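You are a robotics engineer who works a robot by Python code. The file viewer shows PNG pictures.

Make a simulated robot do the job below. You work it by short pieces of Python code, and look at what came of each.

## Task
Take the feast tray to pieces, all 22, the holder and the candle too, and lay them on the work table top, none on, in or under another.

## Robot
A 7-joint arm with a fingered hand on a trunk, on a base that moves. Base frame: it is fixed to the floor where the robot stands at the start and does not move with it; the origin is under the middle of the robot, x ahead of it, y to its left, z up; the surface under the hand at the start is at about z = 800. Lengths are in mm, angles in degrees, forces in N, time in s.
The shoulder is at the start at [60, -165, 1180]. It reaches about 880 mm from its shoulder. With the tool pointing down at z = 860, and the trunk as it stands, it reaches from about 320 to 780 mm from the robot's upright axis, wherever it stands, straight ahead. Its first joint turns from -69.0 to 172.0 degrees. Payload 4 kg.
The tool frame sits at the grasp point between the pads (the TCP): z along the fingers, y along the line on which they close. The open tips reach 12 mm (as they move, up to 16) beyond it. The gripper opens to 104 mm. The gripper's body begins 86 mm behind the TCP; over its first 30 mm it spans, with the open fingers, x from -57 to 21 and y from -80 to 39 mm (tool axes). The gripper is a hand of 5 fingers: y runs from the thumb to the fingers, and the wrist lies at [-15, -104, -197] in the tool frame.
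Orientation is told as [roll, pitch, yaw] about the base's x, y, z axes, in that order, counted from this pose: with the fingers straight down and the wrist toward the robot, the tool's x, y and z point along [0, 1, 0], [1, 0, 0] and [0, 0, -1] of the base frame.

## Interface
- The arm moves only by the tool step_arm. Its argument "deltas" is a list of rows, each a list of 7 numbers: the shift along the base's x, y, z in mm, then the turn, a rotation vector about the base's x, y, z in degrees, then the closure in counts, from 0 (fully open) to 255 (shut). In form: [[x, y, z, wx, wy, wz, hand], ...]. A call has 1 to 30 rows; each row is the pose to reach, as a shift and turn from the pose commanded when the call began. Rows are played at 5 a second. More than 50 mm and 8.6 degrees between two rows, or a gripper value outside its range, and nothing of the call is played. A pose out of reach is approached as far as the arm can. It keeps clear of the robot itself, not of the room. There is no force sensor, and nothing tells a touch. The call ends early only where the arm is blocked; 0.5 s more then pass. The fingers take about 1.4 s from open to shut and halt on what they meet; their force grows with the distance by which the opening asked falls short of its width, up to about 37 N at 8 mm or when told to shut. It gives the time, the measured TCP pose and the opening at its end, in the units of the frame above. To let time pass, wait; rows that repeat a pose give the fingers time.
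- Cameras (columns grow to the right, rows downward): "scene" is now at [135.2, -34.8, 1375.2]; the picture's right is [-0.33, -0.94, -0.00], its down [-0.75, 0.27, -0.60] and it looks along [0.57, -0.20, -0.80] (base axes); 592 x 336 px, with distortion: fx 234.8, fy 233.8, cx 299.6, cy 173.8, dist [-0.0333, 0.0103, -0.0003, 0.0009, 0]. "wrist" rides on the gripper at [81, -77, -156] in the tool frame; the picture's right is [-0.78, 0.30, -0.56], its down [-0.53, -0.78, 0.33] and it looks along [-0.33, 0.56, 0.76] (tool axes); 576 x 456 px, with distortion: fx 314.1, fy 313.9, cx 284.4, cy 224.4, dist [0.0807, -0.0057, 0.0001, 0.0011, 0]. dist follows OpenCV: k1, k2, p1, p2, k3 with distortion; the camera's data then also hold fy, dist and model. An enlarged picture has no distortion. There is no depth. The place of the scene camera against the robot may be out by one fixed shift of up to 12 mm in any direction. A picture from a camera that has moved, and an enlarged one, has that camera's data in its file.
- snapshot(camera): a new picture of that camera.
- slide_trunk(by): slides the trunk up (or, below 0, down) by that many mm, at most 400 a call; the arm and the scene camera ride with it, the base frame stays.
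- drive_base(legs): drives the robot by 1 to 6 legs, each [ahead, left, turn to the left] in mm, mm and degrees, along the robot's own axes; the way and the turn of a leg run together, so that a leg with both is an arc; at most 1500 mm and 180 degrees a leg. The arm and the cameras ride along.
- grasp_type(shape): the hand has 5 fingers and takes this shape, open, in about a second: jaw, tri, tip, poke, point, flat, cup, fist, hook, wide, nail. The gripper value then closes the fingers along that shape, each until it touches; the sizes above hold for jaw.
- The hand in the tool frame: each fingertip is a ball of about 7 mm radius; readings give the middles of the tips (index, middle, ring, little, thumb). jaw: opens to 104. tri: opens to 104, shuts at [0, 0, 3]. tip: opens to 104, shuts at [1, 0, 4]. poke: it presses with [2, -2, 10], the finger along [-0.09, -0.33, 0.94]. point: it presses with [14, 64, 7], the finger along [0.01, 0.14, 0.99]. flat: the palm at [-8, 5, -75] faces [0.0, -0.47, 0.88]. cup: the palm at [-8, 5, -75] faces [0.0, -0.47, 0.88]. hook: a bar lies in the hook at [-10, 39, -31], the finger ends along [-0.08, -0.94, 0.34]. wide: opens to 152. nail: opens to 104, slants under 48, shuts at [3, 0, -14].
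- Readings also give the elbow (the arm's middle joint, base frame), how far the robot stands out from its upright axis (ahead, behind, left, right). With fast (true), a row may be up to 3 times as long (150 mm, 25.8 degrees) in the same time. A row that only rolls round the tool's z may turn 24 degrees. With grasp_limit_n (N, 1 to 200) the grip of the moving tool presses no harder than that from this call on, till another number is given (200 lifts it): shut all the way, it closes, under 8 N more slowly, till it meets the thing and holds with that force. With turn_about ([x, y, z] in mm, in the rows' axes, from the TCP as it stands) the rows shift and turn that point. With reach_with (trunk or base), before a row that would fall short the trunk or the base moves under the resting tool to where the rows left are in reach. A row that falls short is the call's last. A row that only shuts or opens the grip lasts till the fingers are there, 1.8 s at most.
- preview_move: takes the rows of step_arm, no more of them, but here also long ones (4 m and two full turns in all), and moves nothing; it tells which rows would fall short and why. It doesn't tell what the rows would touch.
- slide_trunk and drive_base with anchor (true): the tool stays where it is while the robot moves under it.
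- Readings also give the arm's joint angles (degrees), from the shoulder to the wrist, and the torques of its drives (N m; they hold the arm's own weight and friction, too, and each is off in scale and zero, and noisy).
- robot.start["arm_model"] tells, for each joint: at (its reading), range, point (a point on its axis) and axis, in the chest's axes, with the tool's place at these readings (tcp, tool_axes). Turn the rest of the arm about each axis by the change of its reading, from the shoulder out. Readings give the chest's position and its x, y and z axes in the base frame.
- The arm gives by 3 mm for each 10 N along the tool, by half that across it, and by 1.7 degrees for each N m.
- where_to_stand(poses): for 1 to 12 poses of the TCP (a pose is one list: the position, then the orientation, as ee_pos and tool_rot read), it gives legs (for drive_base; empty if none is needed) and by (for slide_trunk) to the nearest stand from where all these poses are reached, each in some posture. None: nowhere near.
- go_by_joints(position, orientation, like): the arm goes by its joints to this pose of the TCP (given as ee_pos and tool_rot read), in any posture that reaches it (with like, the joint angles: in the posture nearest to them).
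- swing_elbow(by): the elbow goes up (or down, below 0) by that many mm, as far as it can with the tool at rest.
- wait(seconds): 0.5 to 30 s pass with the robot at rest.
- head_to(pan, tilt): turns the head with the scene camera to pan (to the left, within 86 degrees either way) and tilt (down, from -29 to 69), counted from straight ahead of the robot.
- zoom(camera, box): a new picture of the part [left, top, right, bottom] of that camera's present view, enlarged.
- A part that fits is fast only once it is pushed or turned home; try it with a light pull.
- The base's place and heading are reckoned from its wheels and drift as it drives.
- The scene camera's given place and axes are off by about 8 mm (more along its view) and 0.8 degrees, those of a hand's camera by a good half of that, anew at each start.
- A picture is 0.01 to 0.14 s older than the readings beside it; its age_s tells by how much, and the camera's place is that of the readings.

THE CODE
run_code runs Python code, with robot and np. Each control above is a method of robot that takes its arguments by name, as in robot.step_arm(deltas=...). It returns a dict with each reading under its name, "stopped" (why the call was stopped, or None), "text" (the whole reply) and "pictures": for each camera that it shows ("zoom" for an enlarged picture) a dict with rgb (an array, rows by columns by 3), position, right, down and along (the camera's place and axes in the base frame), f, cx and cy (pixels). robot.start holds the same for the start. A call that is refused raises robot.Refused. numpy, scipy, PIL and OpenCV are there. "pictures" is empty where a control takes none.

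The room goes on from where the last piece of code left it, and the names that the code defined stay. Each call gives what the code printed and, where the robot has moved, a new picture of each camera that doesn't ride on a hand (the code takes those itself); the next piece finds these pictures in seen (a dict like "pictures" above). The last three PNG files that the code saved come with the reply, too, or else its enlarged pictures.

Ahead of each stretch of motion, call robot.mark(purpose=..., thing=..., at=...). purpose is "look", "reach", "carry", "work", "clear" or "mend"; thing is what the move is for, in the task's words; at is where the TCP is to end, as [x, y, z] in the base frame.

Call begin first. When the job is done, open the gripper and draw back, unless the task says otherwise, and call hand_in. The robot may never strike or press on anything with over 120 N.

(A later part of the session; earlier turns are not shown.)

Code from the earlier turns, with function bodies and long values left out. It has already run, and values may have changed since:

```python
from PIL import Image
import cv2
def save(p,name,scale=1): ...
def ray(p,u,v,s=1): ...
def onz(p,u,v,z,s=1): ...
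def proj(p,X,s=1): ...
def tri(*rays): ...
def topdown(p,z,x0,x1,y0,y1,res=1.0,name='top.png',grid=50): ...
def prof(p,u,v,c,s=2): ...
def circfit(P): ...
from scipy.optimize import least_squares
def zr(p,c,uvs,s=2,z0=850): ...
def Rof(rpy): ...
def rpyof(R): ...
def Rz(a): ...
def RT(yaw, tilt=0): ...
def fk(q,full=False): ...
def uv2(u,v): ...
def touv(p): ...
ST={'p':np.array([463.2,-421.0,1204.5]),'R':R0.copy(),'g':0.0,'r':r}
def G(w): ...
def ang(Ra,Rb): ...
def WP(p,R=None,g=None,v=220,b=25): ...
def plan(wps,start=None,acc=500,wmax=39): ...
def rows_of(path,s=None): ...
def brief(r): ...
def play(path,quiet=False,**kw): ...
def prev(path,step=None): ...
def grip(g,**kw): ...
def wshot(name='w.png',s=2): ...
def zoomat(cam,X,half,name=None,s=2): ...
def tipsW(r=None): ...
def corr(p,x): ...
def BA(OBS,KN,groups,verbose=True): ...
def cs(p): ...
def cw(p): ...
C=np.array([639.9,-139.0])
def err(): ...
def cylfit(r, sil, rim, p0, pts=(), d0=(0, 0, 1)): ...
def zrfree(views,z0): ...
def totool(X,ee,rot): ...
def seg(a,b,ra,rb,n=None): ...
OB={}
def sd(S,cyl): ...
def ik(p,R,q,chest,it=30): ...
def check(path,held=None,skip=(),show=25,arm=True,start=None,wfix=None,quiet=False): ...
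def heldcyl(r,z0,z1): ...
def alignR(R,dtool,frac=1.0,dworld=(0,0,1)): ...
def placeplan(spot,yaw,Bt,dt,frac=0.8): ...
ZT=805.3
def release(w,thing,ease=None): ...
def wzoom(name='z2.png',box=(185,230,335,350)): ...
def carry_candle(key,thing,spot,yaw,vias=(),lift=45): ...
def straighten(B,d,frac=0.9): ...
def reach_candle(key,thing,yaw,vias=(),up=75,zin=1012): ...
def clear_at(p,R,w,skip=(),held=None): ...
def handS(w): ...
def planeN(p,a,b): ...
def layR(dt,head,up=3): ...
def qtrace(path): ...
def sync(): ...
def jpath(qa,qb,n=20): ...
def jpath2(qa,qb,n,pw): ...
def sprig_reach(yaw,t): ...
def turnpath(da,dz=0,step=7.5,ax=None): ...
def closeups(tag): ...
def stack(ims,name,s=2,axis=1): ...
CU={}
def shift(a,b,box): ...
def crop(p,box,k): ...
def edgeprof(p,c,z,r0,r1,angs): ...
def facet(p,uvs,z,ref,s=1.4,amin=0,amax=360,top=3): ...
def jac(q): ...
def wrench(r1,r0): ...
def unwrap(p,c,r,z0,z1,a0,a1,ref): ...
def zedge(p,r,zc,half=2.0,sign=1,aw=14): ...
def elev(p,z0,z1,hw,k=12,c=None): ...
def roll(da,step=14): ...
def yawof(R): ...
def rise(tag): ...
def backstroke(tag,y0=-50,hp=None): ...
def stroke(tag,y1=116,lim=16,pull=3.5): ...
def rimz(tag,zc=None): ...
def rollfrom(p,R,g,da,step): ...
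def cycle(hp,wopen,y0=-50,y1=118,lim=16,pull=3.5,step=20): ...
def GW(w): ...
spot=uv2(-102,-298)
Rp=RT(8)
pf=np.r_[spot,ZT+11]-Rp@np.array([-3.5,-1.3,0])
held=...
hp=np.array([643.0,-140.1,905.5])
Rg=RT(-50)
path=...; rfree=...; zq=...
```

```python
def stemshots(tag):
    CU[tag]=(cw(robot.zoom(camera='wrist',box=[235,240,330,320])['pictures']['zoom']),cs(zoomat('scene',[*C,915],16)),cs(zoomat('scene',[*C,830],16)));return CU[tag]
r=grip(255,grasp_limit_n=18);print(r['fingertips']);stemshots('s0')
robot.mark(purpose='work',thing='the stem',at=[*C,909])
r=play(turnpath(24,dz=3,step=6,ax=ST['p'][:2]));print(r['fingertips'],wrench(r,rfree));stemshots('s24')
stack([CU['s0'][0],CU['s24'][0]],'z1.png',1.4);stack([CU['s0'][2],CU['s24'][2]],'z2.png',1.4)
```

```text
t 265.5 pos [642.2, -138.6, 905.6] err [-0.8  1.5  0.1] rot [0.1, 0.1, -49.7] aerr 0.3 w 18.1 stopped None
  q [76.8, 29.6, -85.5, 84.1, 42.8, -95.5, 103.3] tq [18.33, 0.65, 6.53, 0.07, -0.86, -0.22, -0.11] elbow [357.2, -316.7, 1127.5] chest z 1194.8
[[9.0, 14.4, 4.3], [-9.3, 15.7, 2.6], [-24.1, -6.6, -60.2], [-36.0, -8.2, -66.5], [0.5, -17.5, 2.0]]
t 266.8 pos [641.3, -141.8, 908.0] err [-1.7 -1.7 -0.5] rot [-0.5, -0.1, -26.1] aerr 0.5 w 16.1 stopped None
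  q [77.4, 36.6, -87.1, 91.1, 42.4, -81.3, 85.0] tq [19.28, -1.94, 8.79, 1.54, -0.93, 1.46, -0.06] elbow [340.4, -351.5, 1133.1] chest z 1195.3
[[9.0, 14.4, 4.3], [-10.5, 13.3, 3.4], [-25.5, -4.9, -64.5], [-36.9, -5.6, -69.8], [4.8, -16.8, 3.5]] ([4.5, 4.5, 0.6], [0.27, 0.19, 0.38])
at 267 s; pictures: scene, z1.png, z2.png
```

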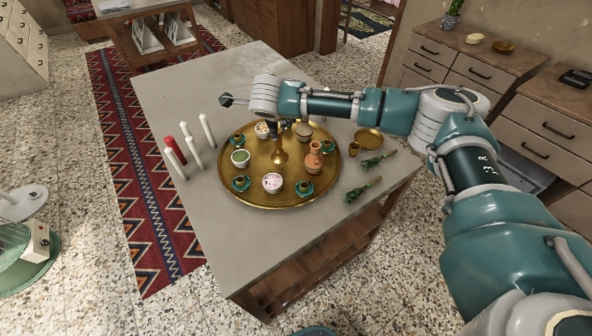

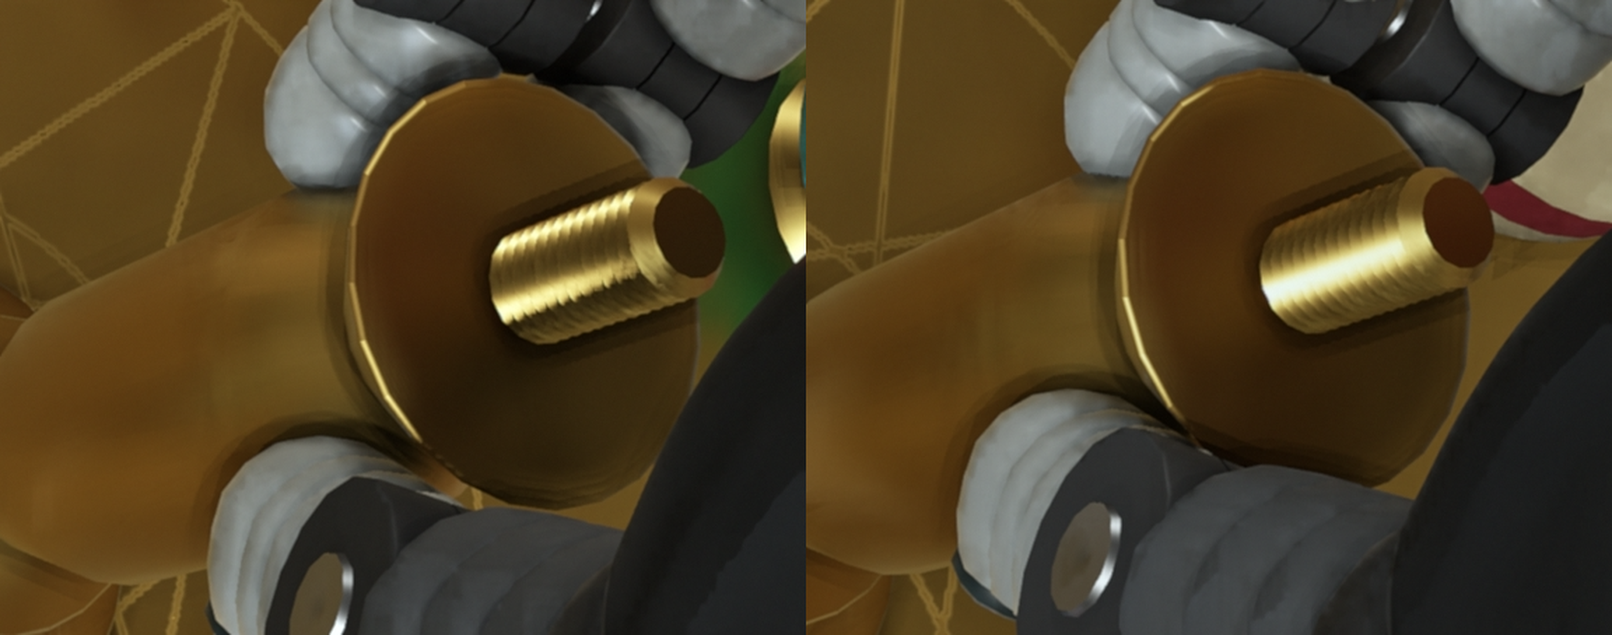

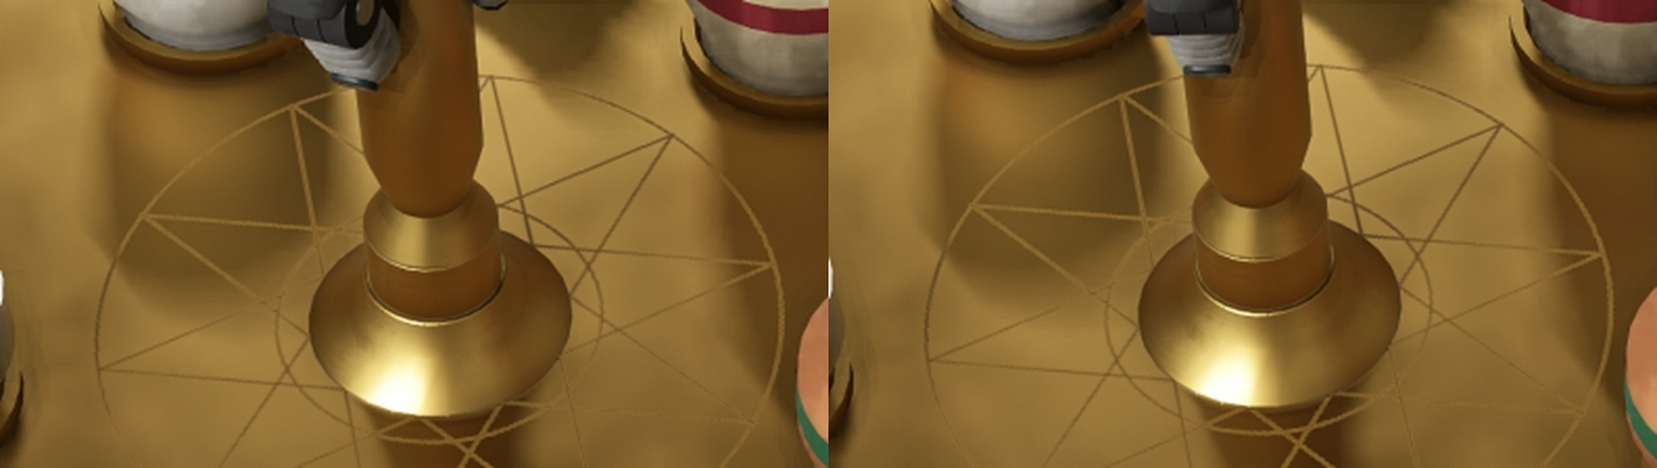

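```python
def polar(p,c,z,r0,r1,a0,a1):
    A,Rr=np.meshgrid(np.radians(np.linspace(a0,a1,1200)),np.linspace(r1,r0,100));X=np.stack([c[0]+Rr*np.cos(A),c[1]+Rr*np.sin(A),np.full(A.shape,z)],-1).reshape(-1,3)
    uv=proj(p,X).reshape(A.shape+(2,)).astype(np.float32);im=cv2.remap(p['rgb'],uv[...,0],uv[...,1],cv2.INTER_CUBIC)
    for a in range(int(np.ceil(a0/10)*10),int(a1),10): x=int((a-a0)/(a1-a0)*1199);im[-8:,x]=255;cv2.putText(im,str(a),(x+2,95),0,0.35,(255,255,255),1)
    return im
ims=[]
for tag,uvs in [('s0',[(350,260),(385,135),(500,73),(620,125),(700,345),(565,505),(420,440),(365,345)]),('s24',[(315,255),(352,130),(460,68),(590,125),(662,345),(530,487),(385,440),(325,325)])]:
    p=CU[tag][0];c0,r0,e_=circfit([onz(p,*uv,923.5,1.4) for uv in uvs]);print(tag,c0,r0,e_)
    ims.append(polar(p,c0,923.5,r0-1.5,r0+1.0,-70,130))
stack(ims,'z1.png',1.3,0)
```

```text
s0 [ 642.1 -137. ] 14.8 0.08
s24 [ 641.1 -136. ] 14.7 0.26
at 267 s; pictures: z1.png
```

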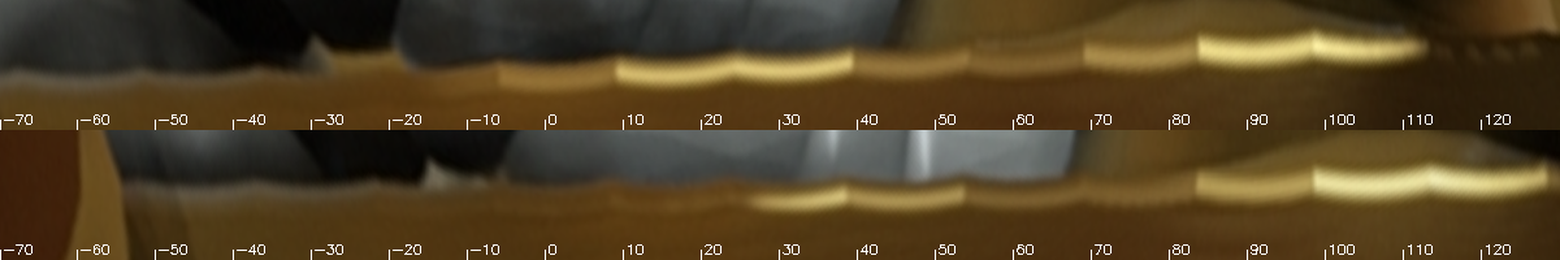

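```python
def flange(tag,dx=0,dy=0):
    p=CU[tag][0];c0=np.array(ST['r']['ee_pos'][:2])+[0,1.5];best=None
    ztop=STZ
    angs=np.arange(-40,125,2.0)+yawof(ST['R'])+50
    c0=np.array([641.3,-137.5]);r0=14.7
    for it,hw in enumerate((3.5,2,1.2)):
        rr=edgeprof(p,c0,ztop,r0-hw,r0+hw,angs);P=np.c_[c0[0]+rr*np.cos(np.radians(angs)),c0[1]+rr*np.sin(np.radians(angs))]
        c0=least_squares(lambda c:np.linalg.norm(P-c,axis=1)-14.5,c0,loss='soft_l1',f_scale=0.3).x
    a=yawof(ST['R'])+50
    return polar(p,c0,ztop,12.5,16.5,round(a-70,-1),round(a-70,-1)+200)
STZ=923.5
r=play([(ST['p'].copy(),ST['R'],255)]*2+turnpath(20,dz=-1.5,step=4,ax=ST['p'][:2]),grasp_limit_n=36);print(r['fingertips'],wrench(r,rfree));stemshots('s44')
stack([CU['s24'][0],CU['s44'][0]],'z1.png',1.4);stack([CU['s0'][2],CU['s44'][2]],'z2.png',1.4);stack([ims[1],flange('s44')],'z3.png',1.3,0)
```

```text
t 268.7 pos [641.9, -133.7, 909.7] err [-1.1  6.4  2.7] rot [0.4, -0.4, -5.6] aerr 0.7 w 13.0 stopped None
  q [76.7, 41.9, -86.4, 93.4, 46.1, -66.7, 65.9] tq [15.91, 5.21, 6.54, -2.94, -1.79, -0.67, -0.37] elbow [318.8, -376.5, 1136.2] chest z 1194.7
[[10.1, 5.4, 0.8], [-8.7, 16.8, 4.2], [-24.5, -4.9, -66.4], [-36.9, -5.6, -69.8], [-2.0, -12.8, 1.3]] ([5.7, -6.8, -3.8], [0.53, 0.17, 0.51])
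at 269 s; pictures: scene, z1.png, z2.png, z3.png
```

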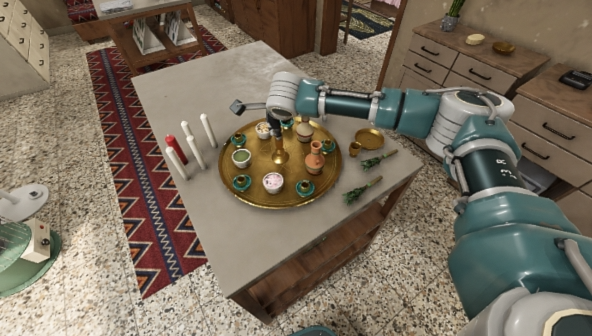

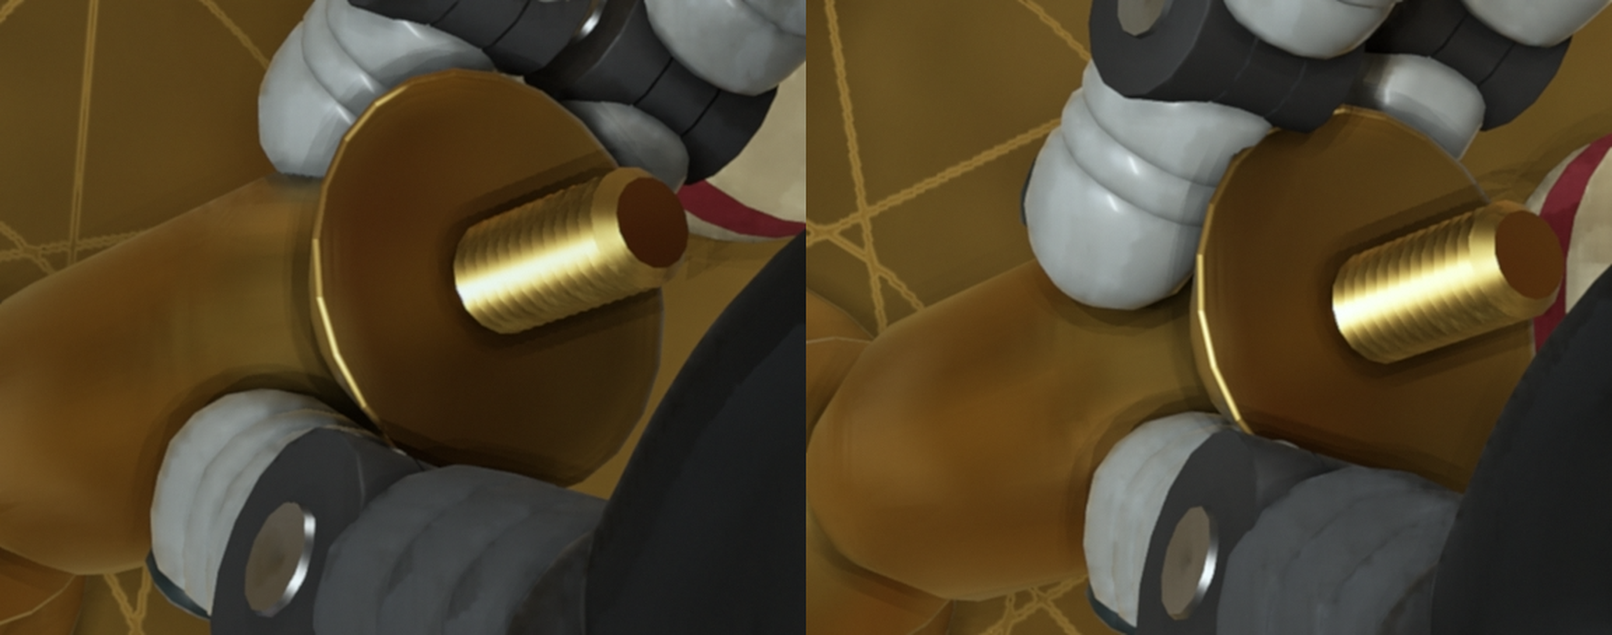

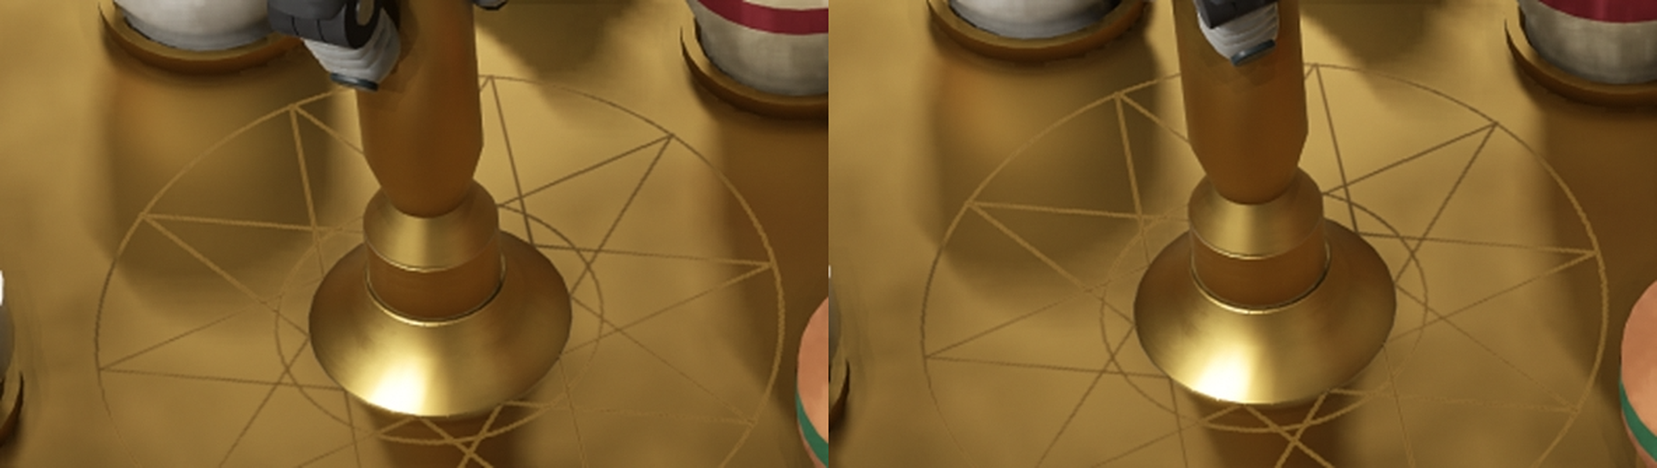

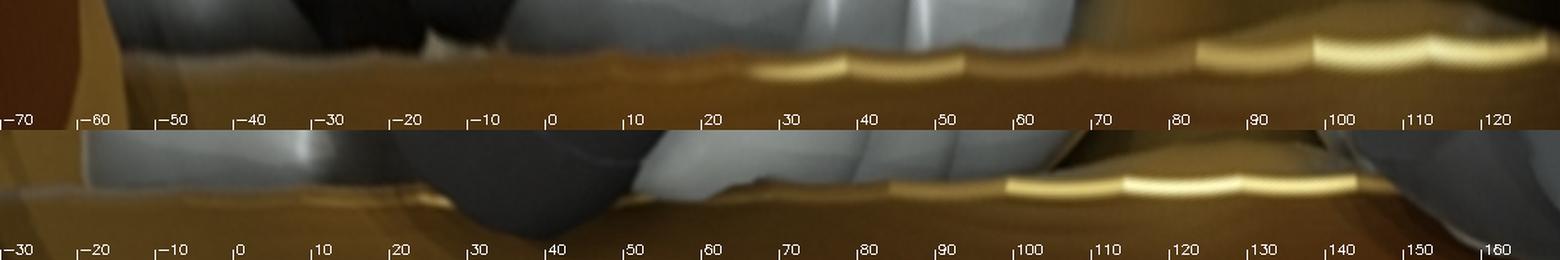

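```python
robot.mark(purpose='mend',thing='the stem',at=[642,-138,905])
r1=ST['r'];r0=grip(G(42));print('before release',wrench(r1,r0))
hp=np.array([642.2,-138.3,904.5])
rfree=play([(hp,ST['R'],G(42))]*1)
r=grip(255,grasp_limit_n=18);print(r['fingertips']);stemshots('p0')
robot.mark(purpose='work',thing='the stem',at=[*C,912])
r=play(plan([WP(ST['p']+[0,0,8],v=15)]));print(r['fingertips'],wrench(r,rfree));stemshots('p1')
stack([CU['p0'][0],CU['p1'][0]],'z1.png',1.4);stack([CU['p0'][2],CU['p1'][2]],'z2.png',1.4);stack([flange('p0'),flange('p1')],'z3.png',1.3,0)
```

```text
t 270.4 pos [642.5, -140.5, 907.0] err [-0.5 -0.4 -0. ] rot [0.1, 0.1, -5.9] aerr 0.2 w 43.1 stopped None
  q [76.8, 41.9, -86.5, 93.1, 46.4, -67.1, 65.5] tq [17.22, 0.84, 7.36, 0.29, -0.77, 0.27, -0.09] elbow [321.7, -376.6, 1135.8] chest z 1196.6
before release ([3.6, -6.9, -2.7], [0.15, 0.02, 0.21])
t 271.0 pos [641.6, -137.2, 904.9] err [-0.6  1.1  0.4] rot [0.1, 0.1, -5.9] aerr 0.2 w 43.1 stopped None
  q [76.5, 41.7, -86.6, 93.2, 46.0, -67.1, 65.9] tq [16.77, 1.02, 7.49, 0.65, -0.87, 0.29, -0.06] elbow [321.3, -376.4, 1137.5] chest z 1196.6
t 273.1 pos [641.6, -136.9, 905.2] err [-0.6  1.4  0.7] rot [0.1, 0.1, -5.9] aerr 0.2 w 19.0 stopped None
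  q [76.5, 41.7, -86.5, 93.2, 46.1, -67.1, 65.8] tq [17.06, 1.87, 7.15, -0.04, -0.77, -0.01, -0.16] elbow [321.3, -376.4, 1137.5] chest z 1196.7
[[9.2, 14.9, 4.6], [-9.4, 16.8, 3.3], [-24.5, -7.3, -61.2], [-35.7, -6.3, -67.2], [-0.1, -14.8, 1.1]]
t 274.2 pos [641.3, -136.8, 910.2] err [-0.9  1.5 -2.3] rot [-0.1, 0.1, -5.8] aerr 0.2 w 16.8 stopped None
  q [77.8, 41.9, -87.6, 93.7, 46.8, -67.1, 66.2] tq [20.84, 3.73, 9.62, -0.38, -1.65, -0.12, -0.15] elbow [319.9, -378.3, 1139.3] chest z 1196.5
[[7.6, 13.1, 4.6], [-9.0, 17.2, 3.9], [-25.1, -4.5, -64.8], [-37.1, -6.2, -69.9], [0.1, -14.7, 2.7]] ([-0.4, -4.5, 6.9], [0.19, 0.12, 0.12])
at 274 s; pictures: scene, z1.png, z2.png, z3.png
```

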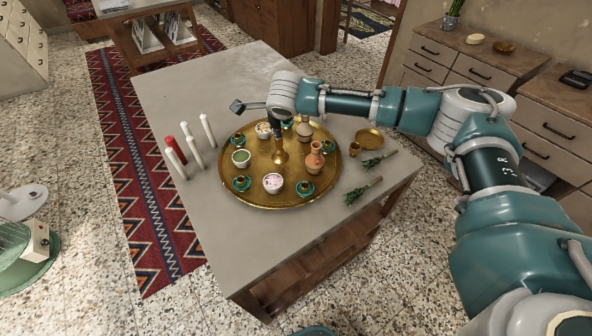

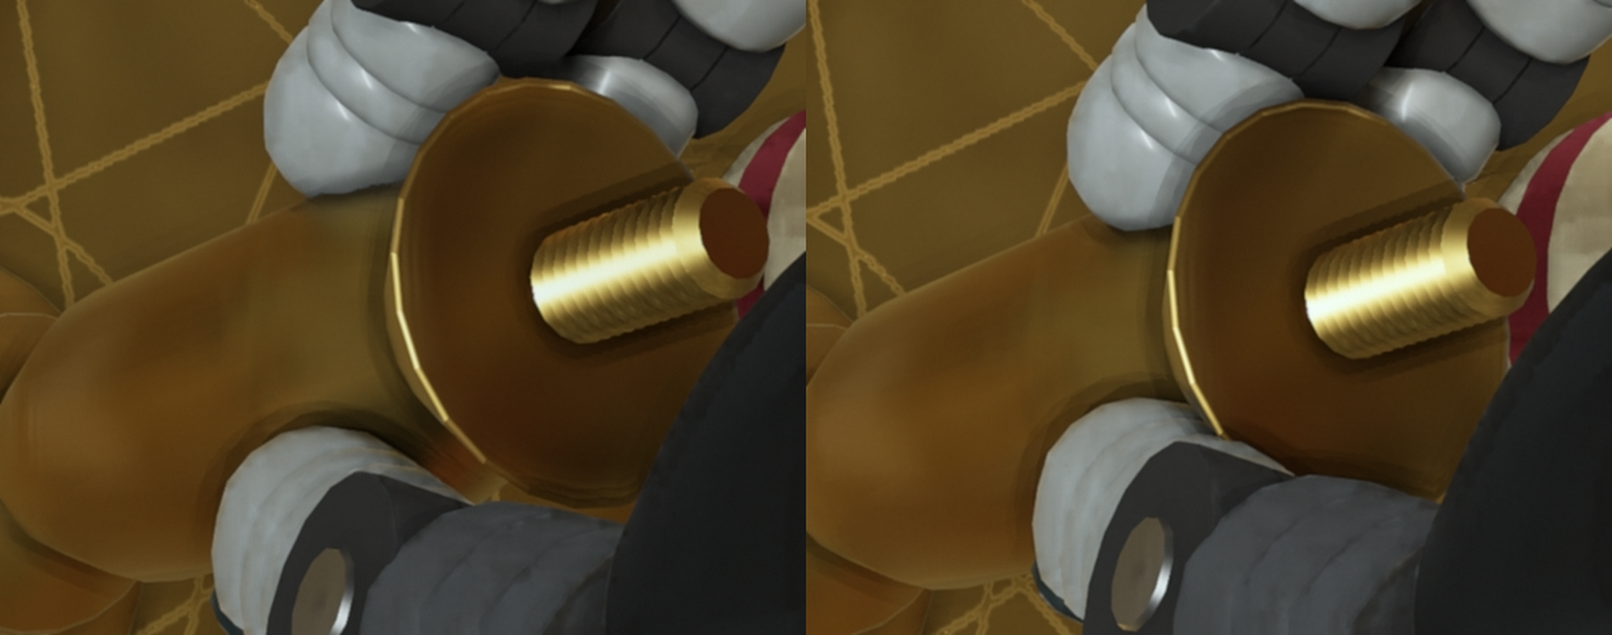

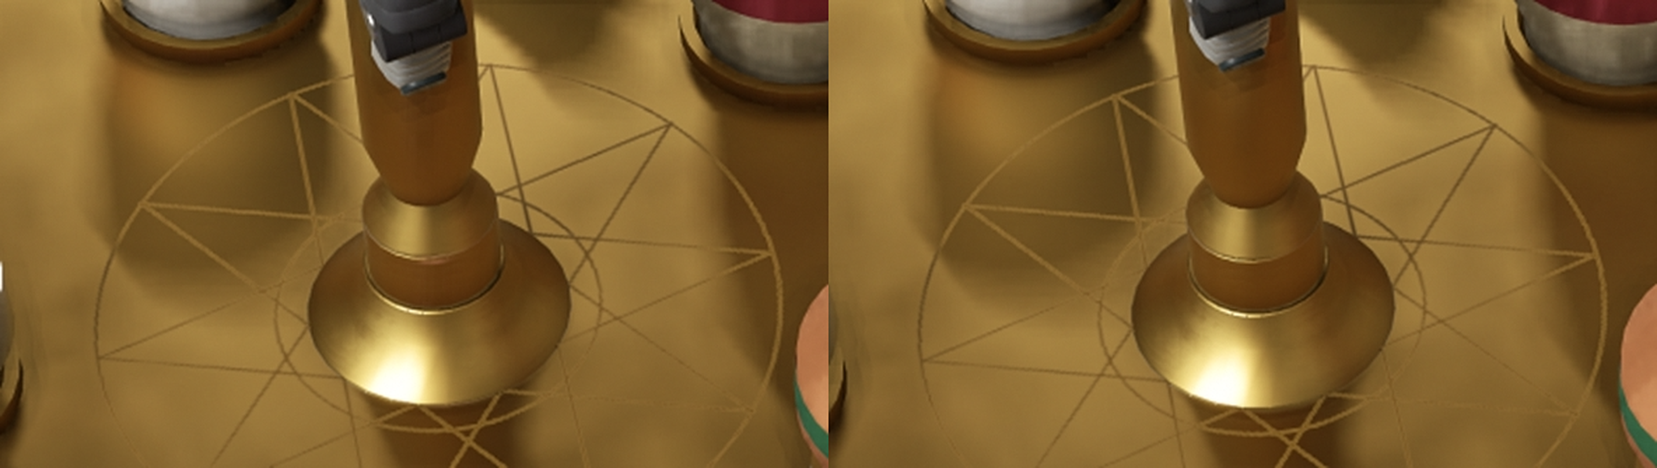

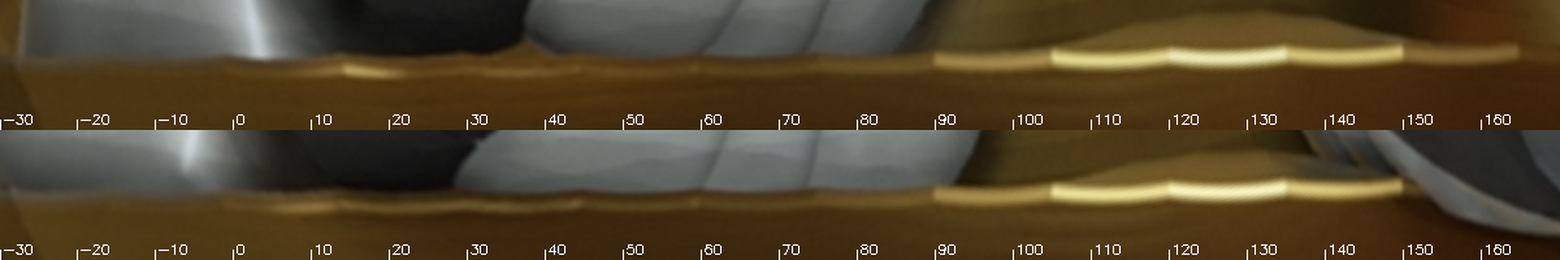

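```python
import inspect
print(ST['p'],rpyof(ST['R']),ST['g'])
print(ST['r']['text'])
print(OB)
```

```text
[ 642.2 -138.3  912.5] [ 0.  0. -6.] 255.0
t: 274.2
ee_pos: [641.3, -136.8, 910.2]
tool_rot: [-0.1, 0.1, -5.8]
width: 16.8
shape: tri
fingertips: [[7.6, 13.1, 4.6], [-9.0, 17.2, 3.9], [-25.1, -4.5, -64.8], [-37.1, -6.2, -69.9], [0.1, -14.7, 2.7]]
joint angles: [77.8, 41.9, -87.6, 93.7, 46.8, -67.1, 66.2]
joint torques: [20.84, 3.73, 9.62, -0.38, -1.65, -0.12, -0.15]
elbow: [319.9, -378.3, 1139.3]
joints allow a turn about the tool's z of: [130.0, -130.0]
trunk travel left (down, up): [-690.0, 220.0]
robot x, y, heading: [1.6, -2.5, 0.1]
stands out: [697.0, 240.0, 240.0, 448.0]
chest position: [5.0, -2.0, 1196.5]
chest axes: [[1.0, 0.0004, -0.0039], [-0.0004, 1.0, 0.002], [0.004, -0.002, 1.0]]
head pan, tilt: [-19.4, 52.8]
{'ringL': [(747.5, -24.3, 26, 818, 831)], 'sockL': [(747.5, -24.3, 13.5, 808, 844), (747.5, -24.3, 18.5, 806, 812)], 'ringF': [(782.1, -205.9, 26, 818, 831)], 'sockF': [(782.1, -205.9, 13.5, 808, 844), (782.1, -205.9, 18.5, 806, 812)], 'ringR': [(619.4, -295.2, 26, 818, 831)], 'sockR': [(619.4, -295.2, 13.5, 808, 844), (619.4, -295.2, 18.5, 806, 812)], 'ringNL': [(564.4, -0.9, 26, 818, 831)], 'sockNL': [(564.4, -0.9, 13.5, 808, 844), (564.4, -0.9, 18.5, 806, 812)], 'ringN': [(485.9, -168.9, 26, 818, 831)], 'sockN': [(485.9, -168.9, 13.5, 808, 844), (485.9, -168.9, 18.5, 806, 812)], 'jugB': [(np.float64(699.0), np.float64(-245.9), 31, 808, 858), (np.float64(699.0), np.float64(-245.9), 22, 858, 872), (np.float64(699.0), np.float64(-245.9), 16, 872, 916)], 'jugO': [(np.float64(556.2), np.float64(-226.3), 31, 808, 858), (np.float64(556.2), np.float64(-226.3), 22, 858, 872), (np.float64(556.2), np.float64(-226.3), 16, 872, 916), (528, -223, 6, 860, 884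)], 'bowlpink': [(np.float64(529.3), np.float64(-86.4), 29.5, 808, 842)], 'bowlgreen': [(np.float64(655.2), np.float64(-17.2), 29.5, 808, 842)], 'bowlnuts': [(np.float64(759.9), np.float64(-115.9), 29.5, 808, 842)], 'stem': [(np.float64(639.9), np.float64(-139.0), 15, 808, 924), (np.float64(639.9), np.float64(-139.0), 30, 808, 818), (np.float64(639.9), np.float64(-139.0), 4, 920, 941)], 'tray': [(np.float64(639.9), np.float64(-139.0), 197, 800, 808)], 'red': [(np.float64(721.5874493281171), np.float64(164.76826796468765), 14.5, 802, 930)], 'wL': [(np.float64(745.3094191036125), np.float64(115.23779098363599), 10, 802, 946)], 'wNL': [(np.float64(761.6199381982253), np.float64(58.98243403365237), 10, 802, 946)], 'wN': [(np.float64(649.2499341733744), np.float64(158.766299705951), 10, 802, 946)], 'wR': [(np.float64(769.2115267969683), np.float64(-349.27648079119024), 10, 802, 946)], 'sprig1': [(np.float64(538.9018473738383), np.float64(-513.2317105298569), 7, 802, 819), (np.float64(534.9942797441986), np.float64(-498.74962106666845), 7, 802, 819), (np.float64(531.0867121145588), np.float64(-484.2675316034801), 7, 802, 819), (np.float64(527.1791444849191), np.float64(-469.7854421402917), 7, 802, 819), (np.float64(523.2715768552794), np.float64(-455.3033526771033), 8, 802, 821), (np.float64(518.0614866824264), np.float64(-435.99390005951886), 12, 802, 829), (np.float64(512.8513965095734), np.float64(-416.68444744193437), 16, 802, 837), (np.float64(506.3387837935072), np.float64(-392.5476316699537), 20, 802, 845), (np.float64(500.60768460336897), np.float64(-371.3072337906108), 23, 802, 851)], 'sprig2': [(np.float64(454.38722083098037), np.float64(-403.45795273537635), 7, 802, 819), (np.float64(450.4796532013406), np.float64(-388.975863272188), 7, 802, 819), (np.float64(446.5720855717009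), np.float64(-374.49377380899966), 7, 802, 819), (np.float64(442.6645179420612), np.float64(-360.01168434581126), 7, 802, 819), (np.float64(438.75695031242145), np.float64(-345.52959488262286), 8, 802, 821), (np.float64(433.5468601395685), np.float64(-326.22014226503836), 12, 802, 829), (np.float64(428.3367699667155), np.float64(-306.91068964745386), 16, 802, 837), (np.float64(421.8241572506493), np.float64(-282.7738738754732), 20, 802, 845), (np.float64(416.09305806051105), np.float64(-261.5334759961303), 23, 802, 851)], 'wF': [(np.float64(675.6643654987331), np.float64(104.16951176594175), 10, 802, 946)], 'holder': [(np.float64(576.2972768304054), np.float64(-371.5998572772819), 19, 802, 850)], 'dishT': [(np.float64(619.0521352258282), np.float64(-453.2823038835592), 52, 802, 819)]}
at 274 s; pictures: none, as the robot has not moved
```

```python
s=robot.snapshot(camera='scene')['pictures']['scene'];save(s,'s.png',2)
w=wshot('w.png',2)
z=zoomat('scene',[*C,860],60,'z.png',2)
```

```text
at 274 s; pictures: s.png, w.png, z.png
```

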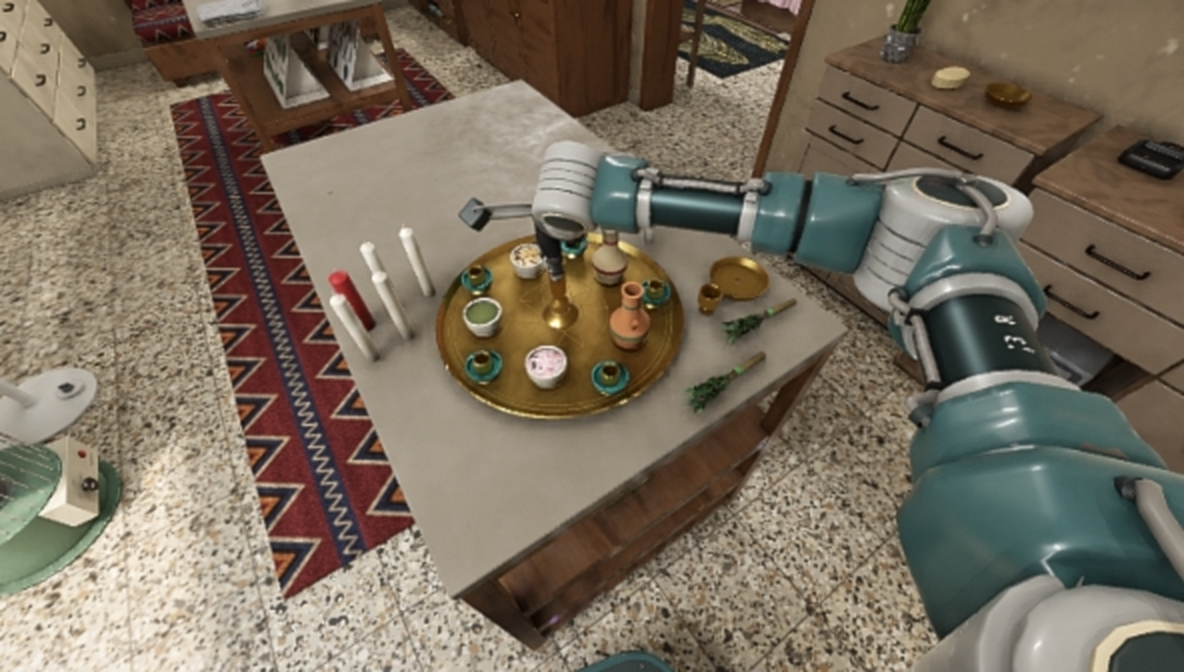

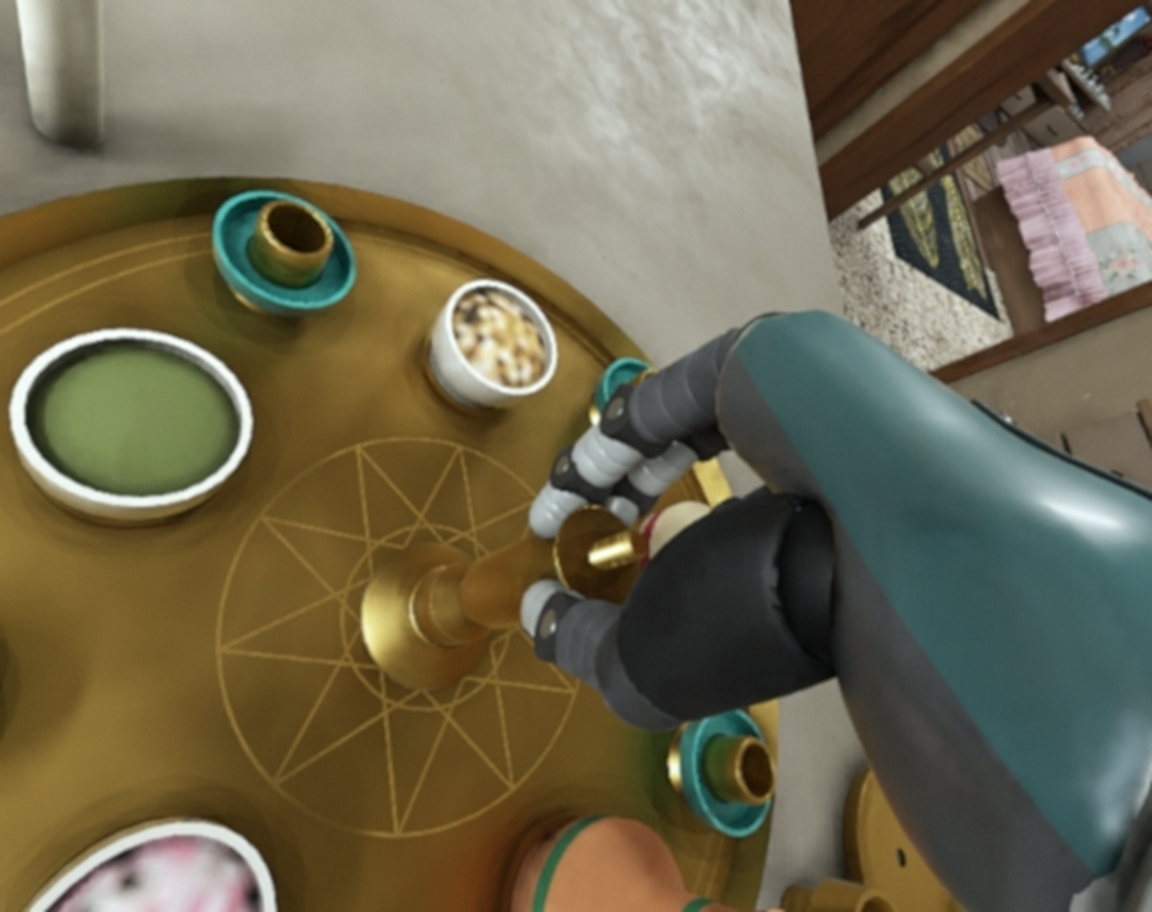

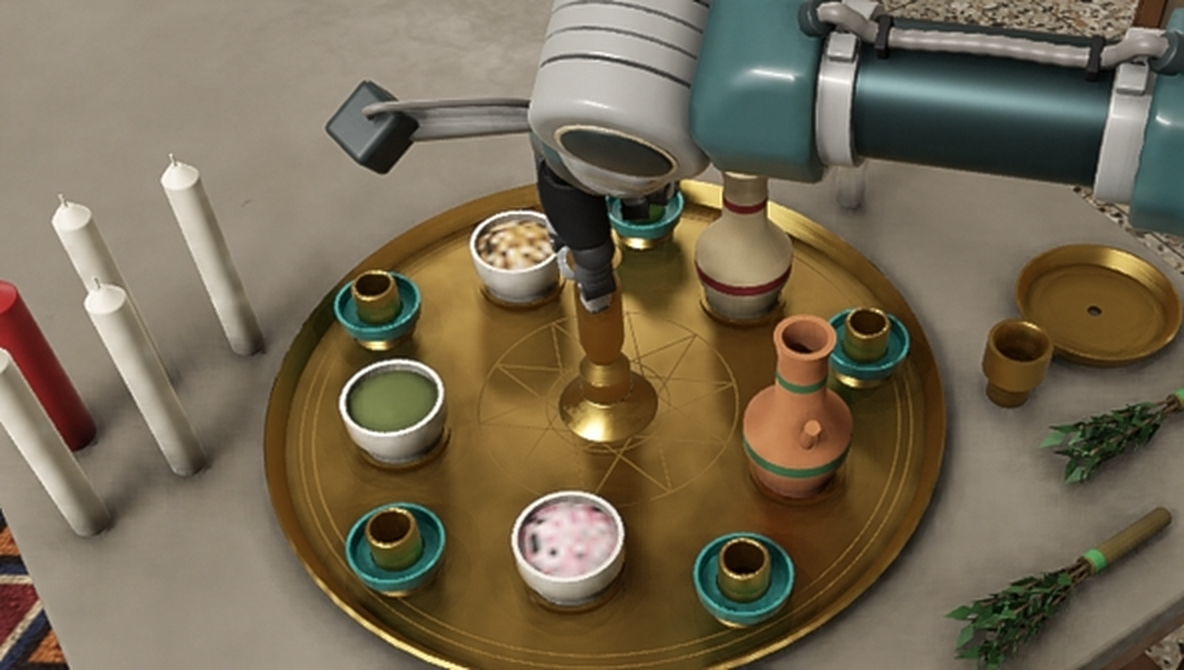

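```python
robot.mark(purpose='work',thing='stem',at=[642.5,-139.2,904.5])
hp=np.array([642.5,-139.2,904.5]);R1=ST['R']
p1=ST['p']+[0,0,-2]
rows=[(p1,R1,255),(p1,R1,G(44))]
rr=rollfrom(hp,R1,G(44),-50-yawof(R1),18)
rr=[(p1+(hp-p1)*min(1,(i+1)/2),R,g) for i,(p,R,g) in enumerate(rr)]
rows+=rr
print(prev(rows))
r0=play(rows)
stemshots('a0');
print(err())
```

```text
preview: 6 rows; every row is in reach
True
Traceback (most recent call last):
  File "code102", line 10, in <module>
    r0=play(rows)
  File "code11", line 39, in play
    r=robot.step_arm(deltas=rows_of(part),**kw)
Refused: row 3 steps farther than a row can; nothing moved
at 274 s; pictures: scene
```

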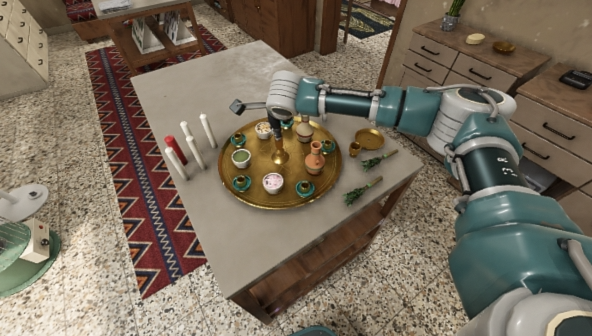

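```python
rows=[(p1,R1,255),(p1,R1,G(44))]
Ra=Rz(-7)@R1
rows+=[(hp,Ra,G(44))]
rows+=rollfrom(hp,Ra,G(44),-50-yawof(Ra),18)
print(prev(rows))
r0=play(rows)
stemshots('a0');
print(err())
w=wzoom('z2.png',(185,200,375,350))
```

```text
preview: 7 rows; every row is in reach
True
t 277.2 pos [642.3, -139.4, 904.5] err [-0.2 -0.2  0. ] rot [-0.3, 0.3, -49.9] aerr 0.4 w 44.9 stopped None
  q [76.3, 29.4, -84.8, 83.8, 42.5, -96.0, 102.9] tq [18.68, 0.94, 6.42, 0.69, -0.94, -0.12, -0.14] elbow [354.5, -315.5, 1126.1] chest z 1195.9
[-0.2 -0.2  0. ]
at 277 s; pictures: scene, z2.png
```

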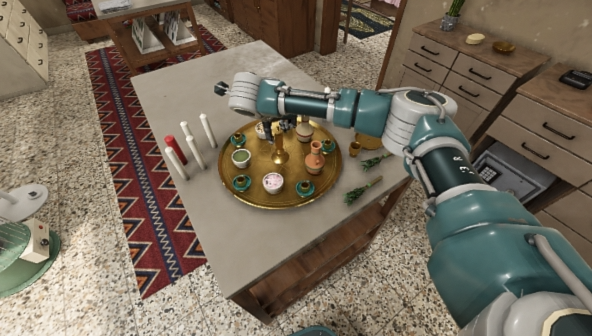

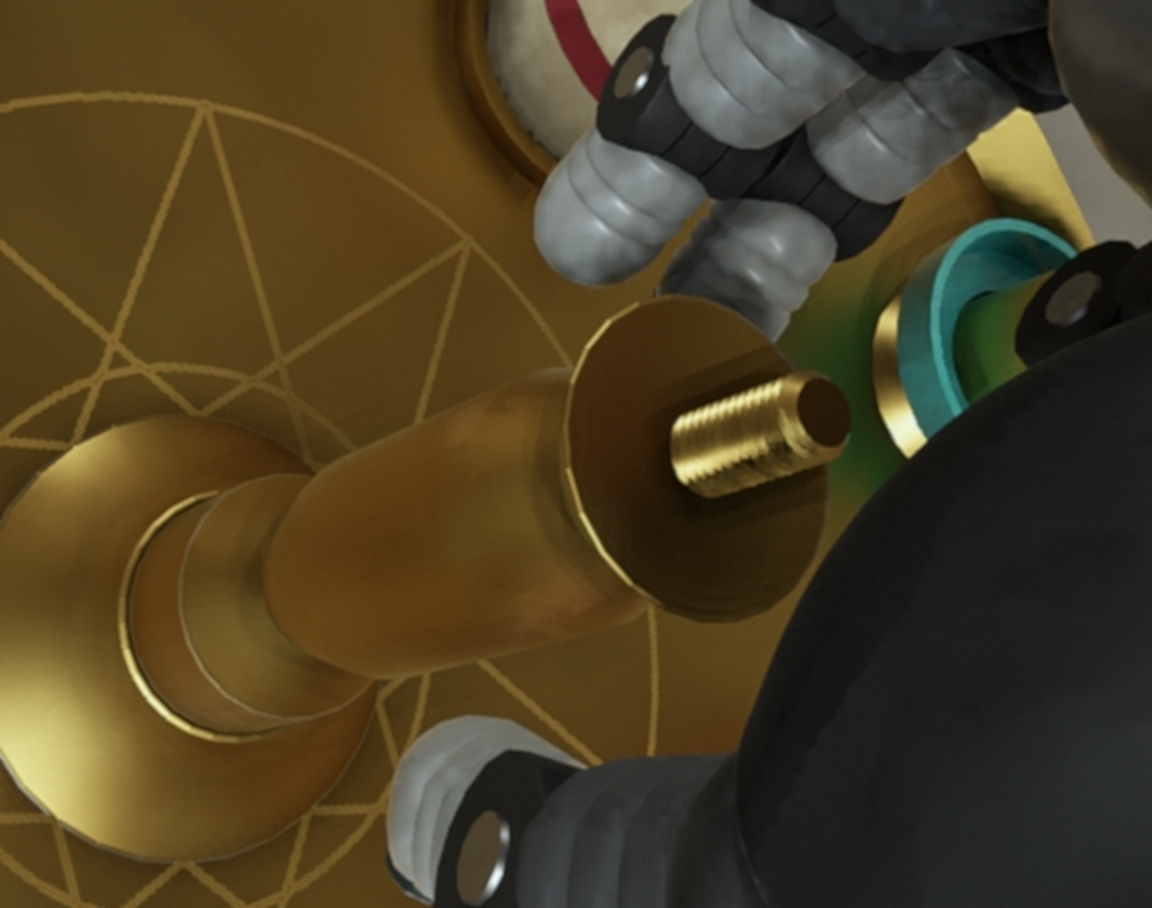

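```python
zA=w
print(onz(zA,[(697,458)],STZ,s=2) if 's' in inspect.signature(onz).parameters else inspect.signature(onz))
rg=play([(hp,ST['R'],255)],grasp_limit_n=18)
print(rg['fingertips'],rg['width'])
zB=wzoom(None if False else 'z1.png',(185,200,375,350))
stemshots('a1')
rows=rollfrom(hp,ST['R'],255,37.5,10)
r1=play(rows)
print(r1['fingertips'],r1['width'],wrench(r1,rg))
stemshots('a2')
zC=wzoom('z2.png',(185,200,375,350))
fl=[flange(t) for t in ('a0','a1','a2')]
print(type(fl[0]))
```

```text
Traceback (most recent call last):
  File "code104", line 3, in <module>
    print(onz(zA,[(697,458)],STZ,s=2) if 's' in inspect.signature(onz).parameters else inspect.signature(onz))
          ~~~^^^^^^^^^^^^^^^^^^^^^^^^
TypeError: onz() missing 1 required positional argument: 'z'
at 277 s; pictures: none, as the robot has not moved
```

```python
rg=play([(hp,ST['R'],255)],grasp_limit_n=18)
print(rg['fingertips'],rg['width'])
zB=wzoom('z1.png',(185,200,375,350))
stemshots('a1')
rows=rollfrom(hp,ST['R'],255,37.5,10)
r1=play(rows)
print(r1['fingertips'],r1['width'],wrench(r1,rg))
stemshots('a2')
zC=wzoom('z2.png',(185,200,375,350))
```

```text
t 279.1 pos [642.4, -139.4, 904.7] err [-0.1 -0.2  0.2] rot [-0.3, 0.3, -49.6] aerr 0.6 w 19.2 stopped None
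  q [76.3, 29.4, -84.9, 83.8, 42.5, -96.0, 102.7] tq [18.17, 0.58, 6.44, 0.59, -0.76, -0.18, -0.11] elbow [357.4, -313.8, 1125.3] chest z 1195.9
[[9.0, 17.0, 3.9], [-9.4, 16.1, 3.0], [-25.3, -6.8, -59.8], [-35.9, -7.8, -65.9], [0.0, -17.4, 2.9]] 19.2
t 280.7 pos [641.8, -139.2, 905.3] err [-0.7  0.   0.8] rot [-0.2, 0.1, -12.1] aerr 0.5 w 18.1 stopped None
  q [77.1, 40.4, -87.5, 92.9, 44.5, -70.9, 72.5] tq [15.36, -0.15, 6.27, 1.51, -0.01, 0.51, -0.13] elbow [325.0, -370.0, 1140.4] chest z 1197.7
[[9.5, 15.9, 4.6], [-10.4, 15.8, 3.6], [-25.3, -4.0, -65.3], [-37.2, -5.0, -70.9], [1.9, -16.2, 2.0]] 18.1 ([-0.5, 1.0, -2.4], [0.57, 0.04, 0.44])
at 281 s; pictures: scene, z1.png, z2.png
```

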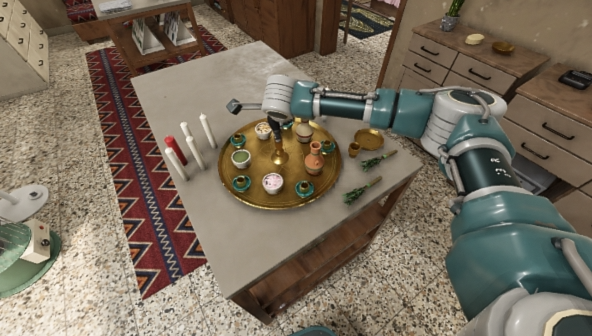

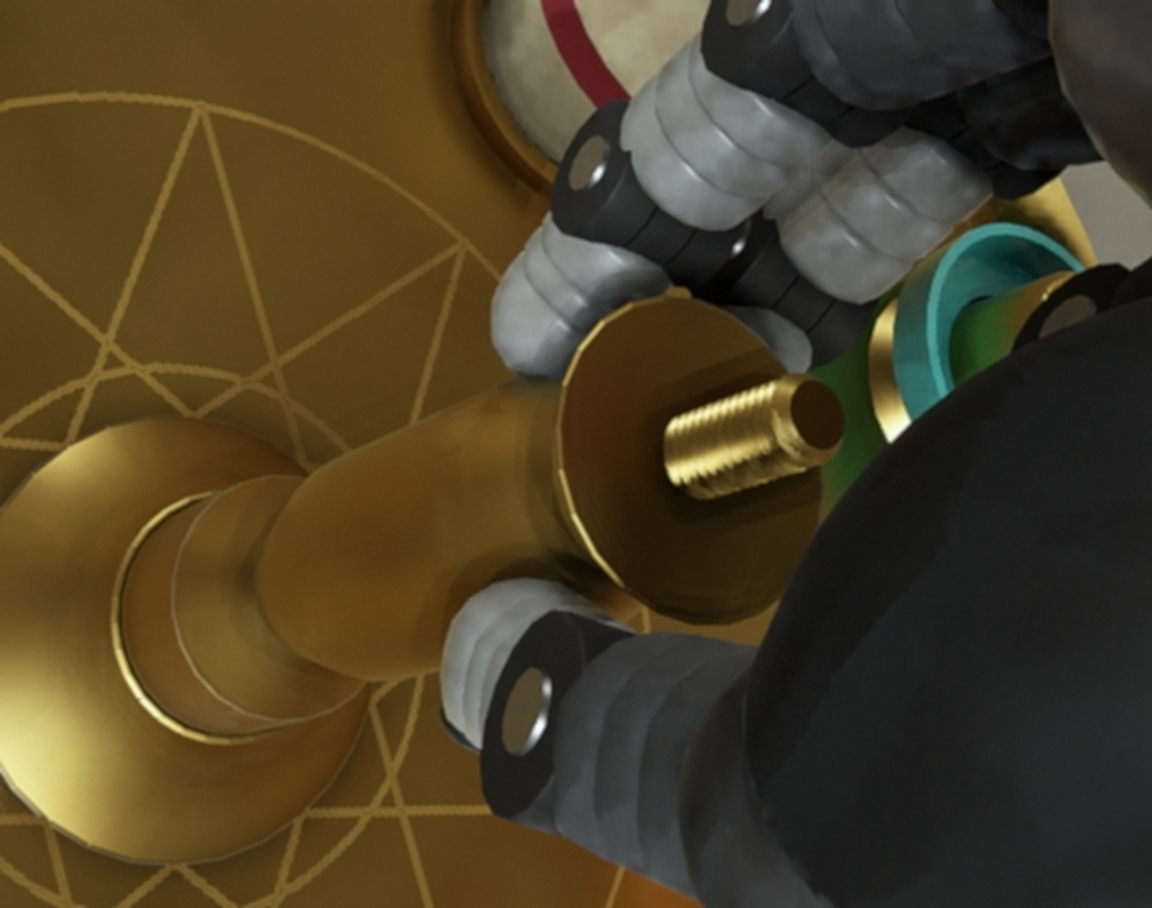

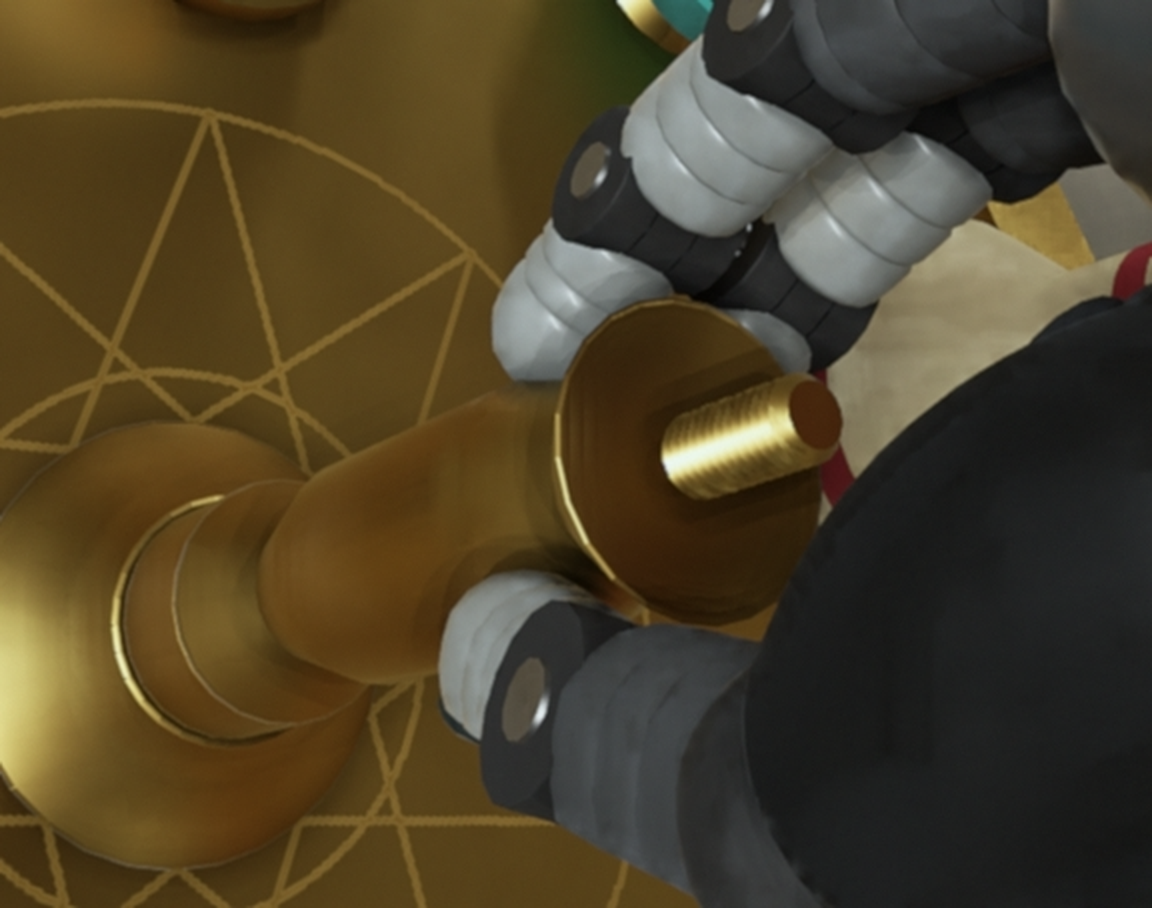

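```python
def crop(z,box,k=5):
    return np.array(Image.fromarray(z['rgb']).crop(box).resize(((box[2]-box[0])*k,(box[3]-box[1])*k),Image.BICUBIC))
b=(265,135,430,320)
Image.fromarray(np.concatenate([crop(zB,b,4),crop(zC,b,4)],1)).save('a.png')
fl=[flange(t) for t in ('a0','a1','a2')]
Image.fromarray(np.concatenate(fl,0)).save('b.png')
stack([CU['a1'][0],CU['a2'][0]],'c.png',1.3)
```

```text
at 281 s; pictures: a.png, b.png, c.png
```

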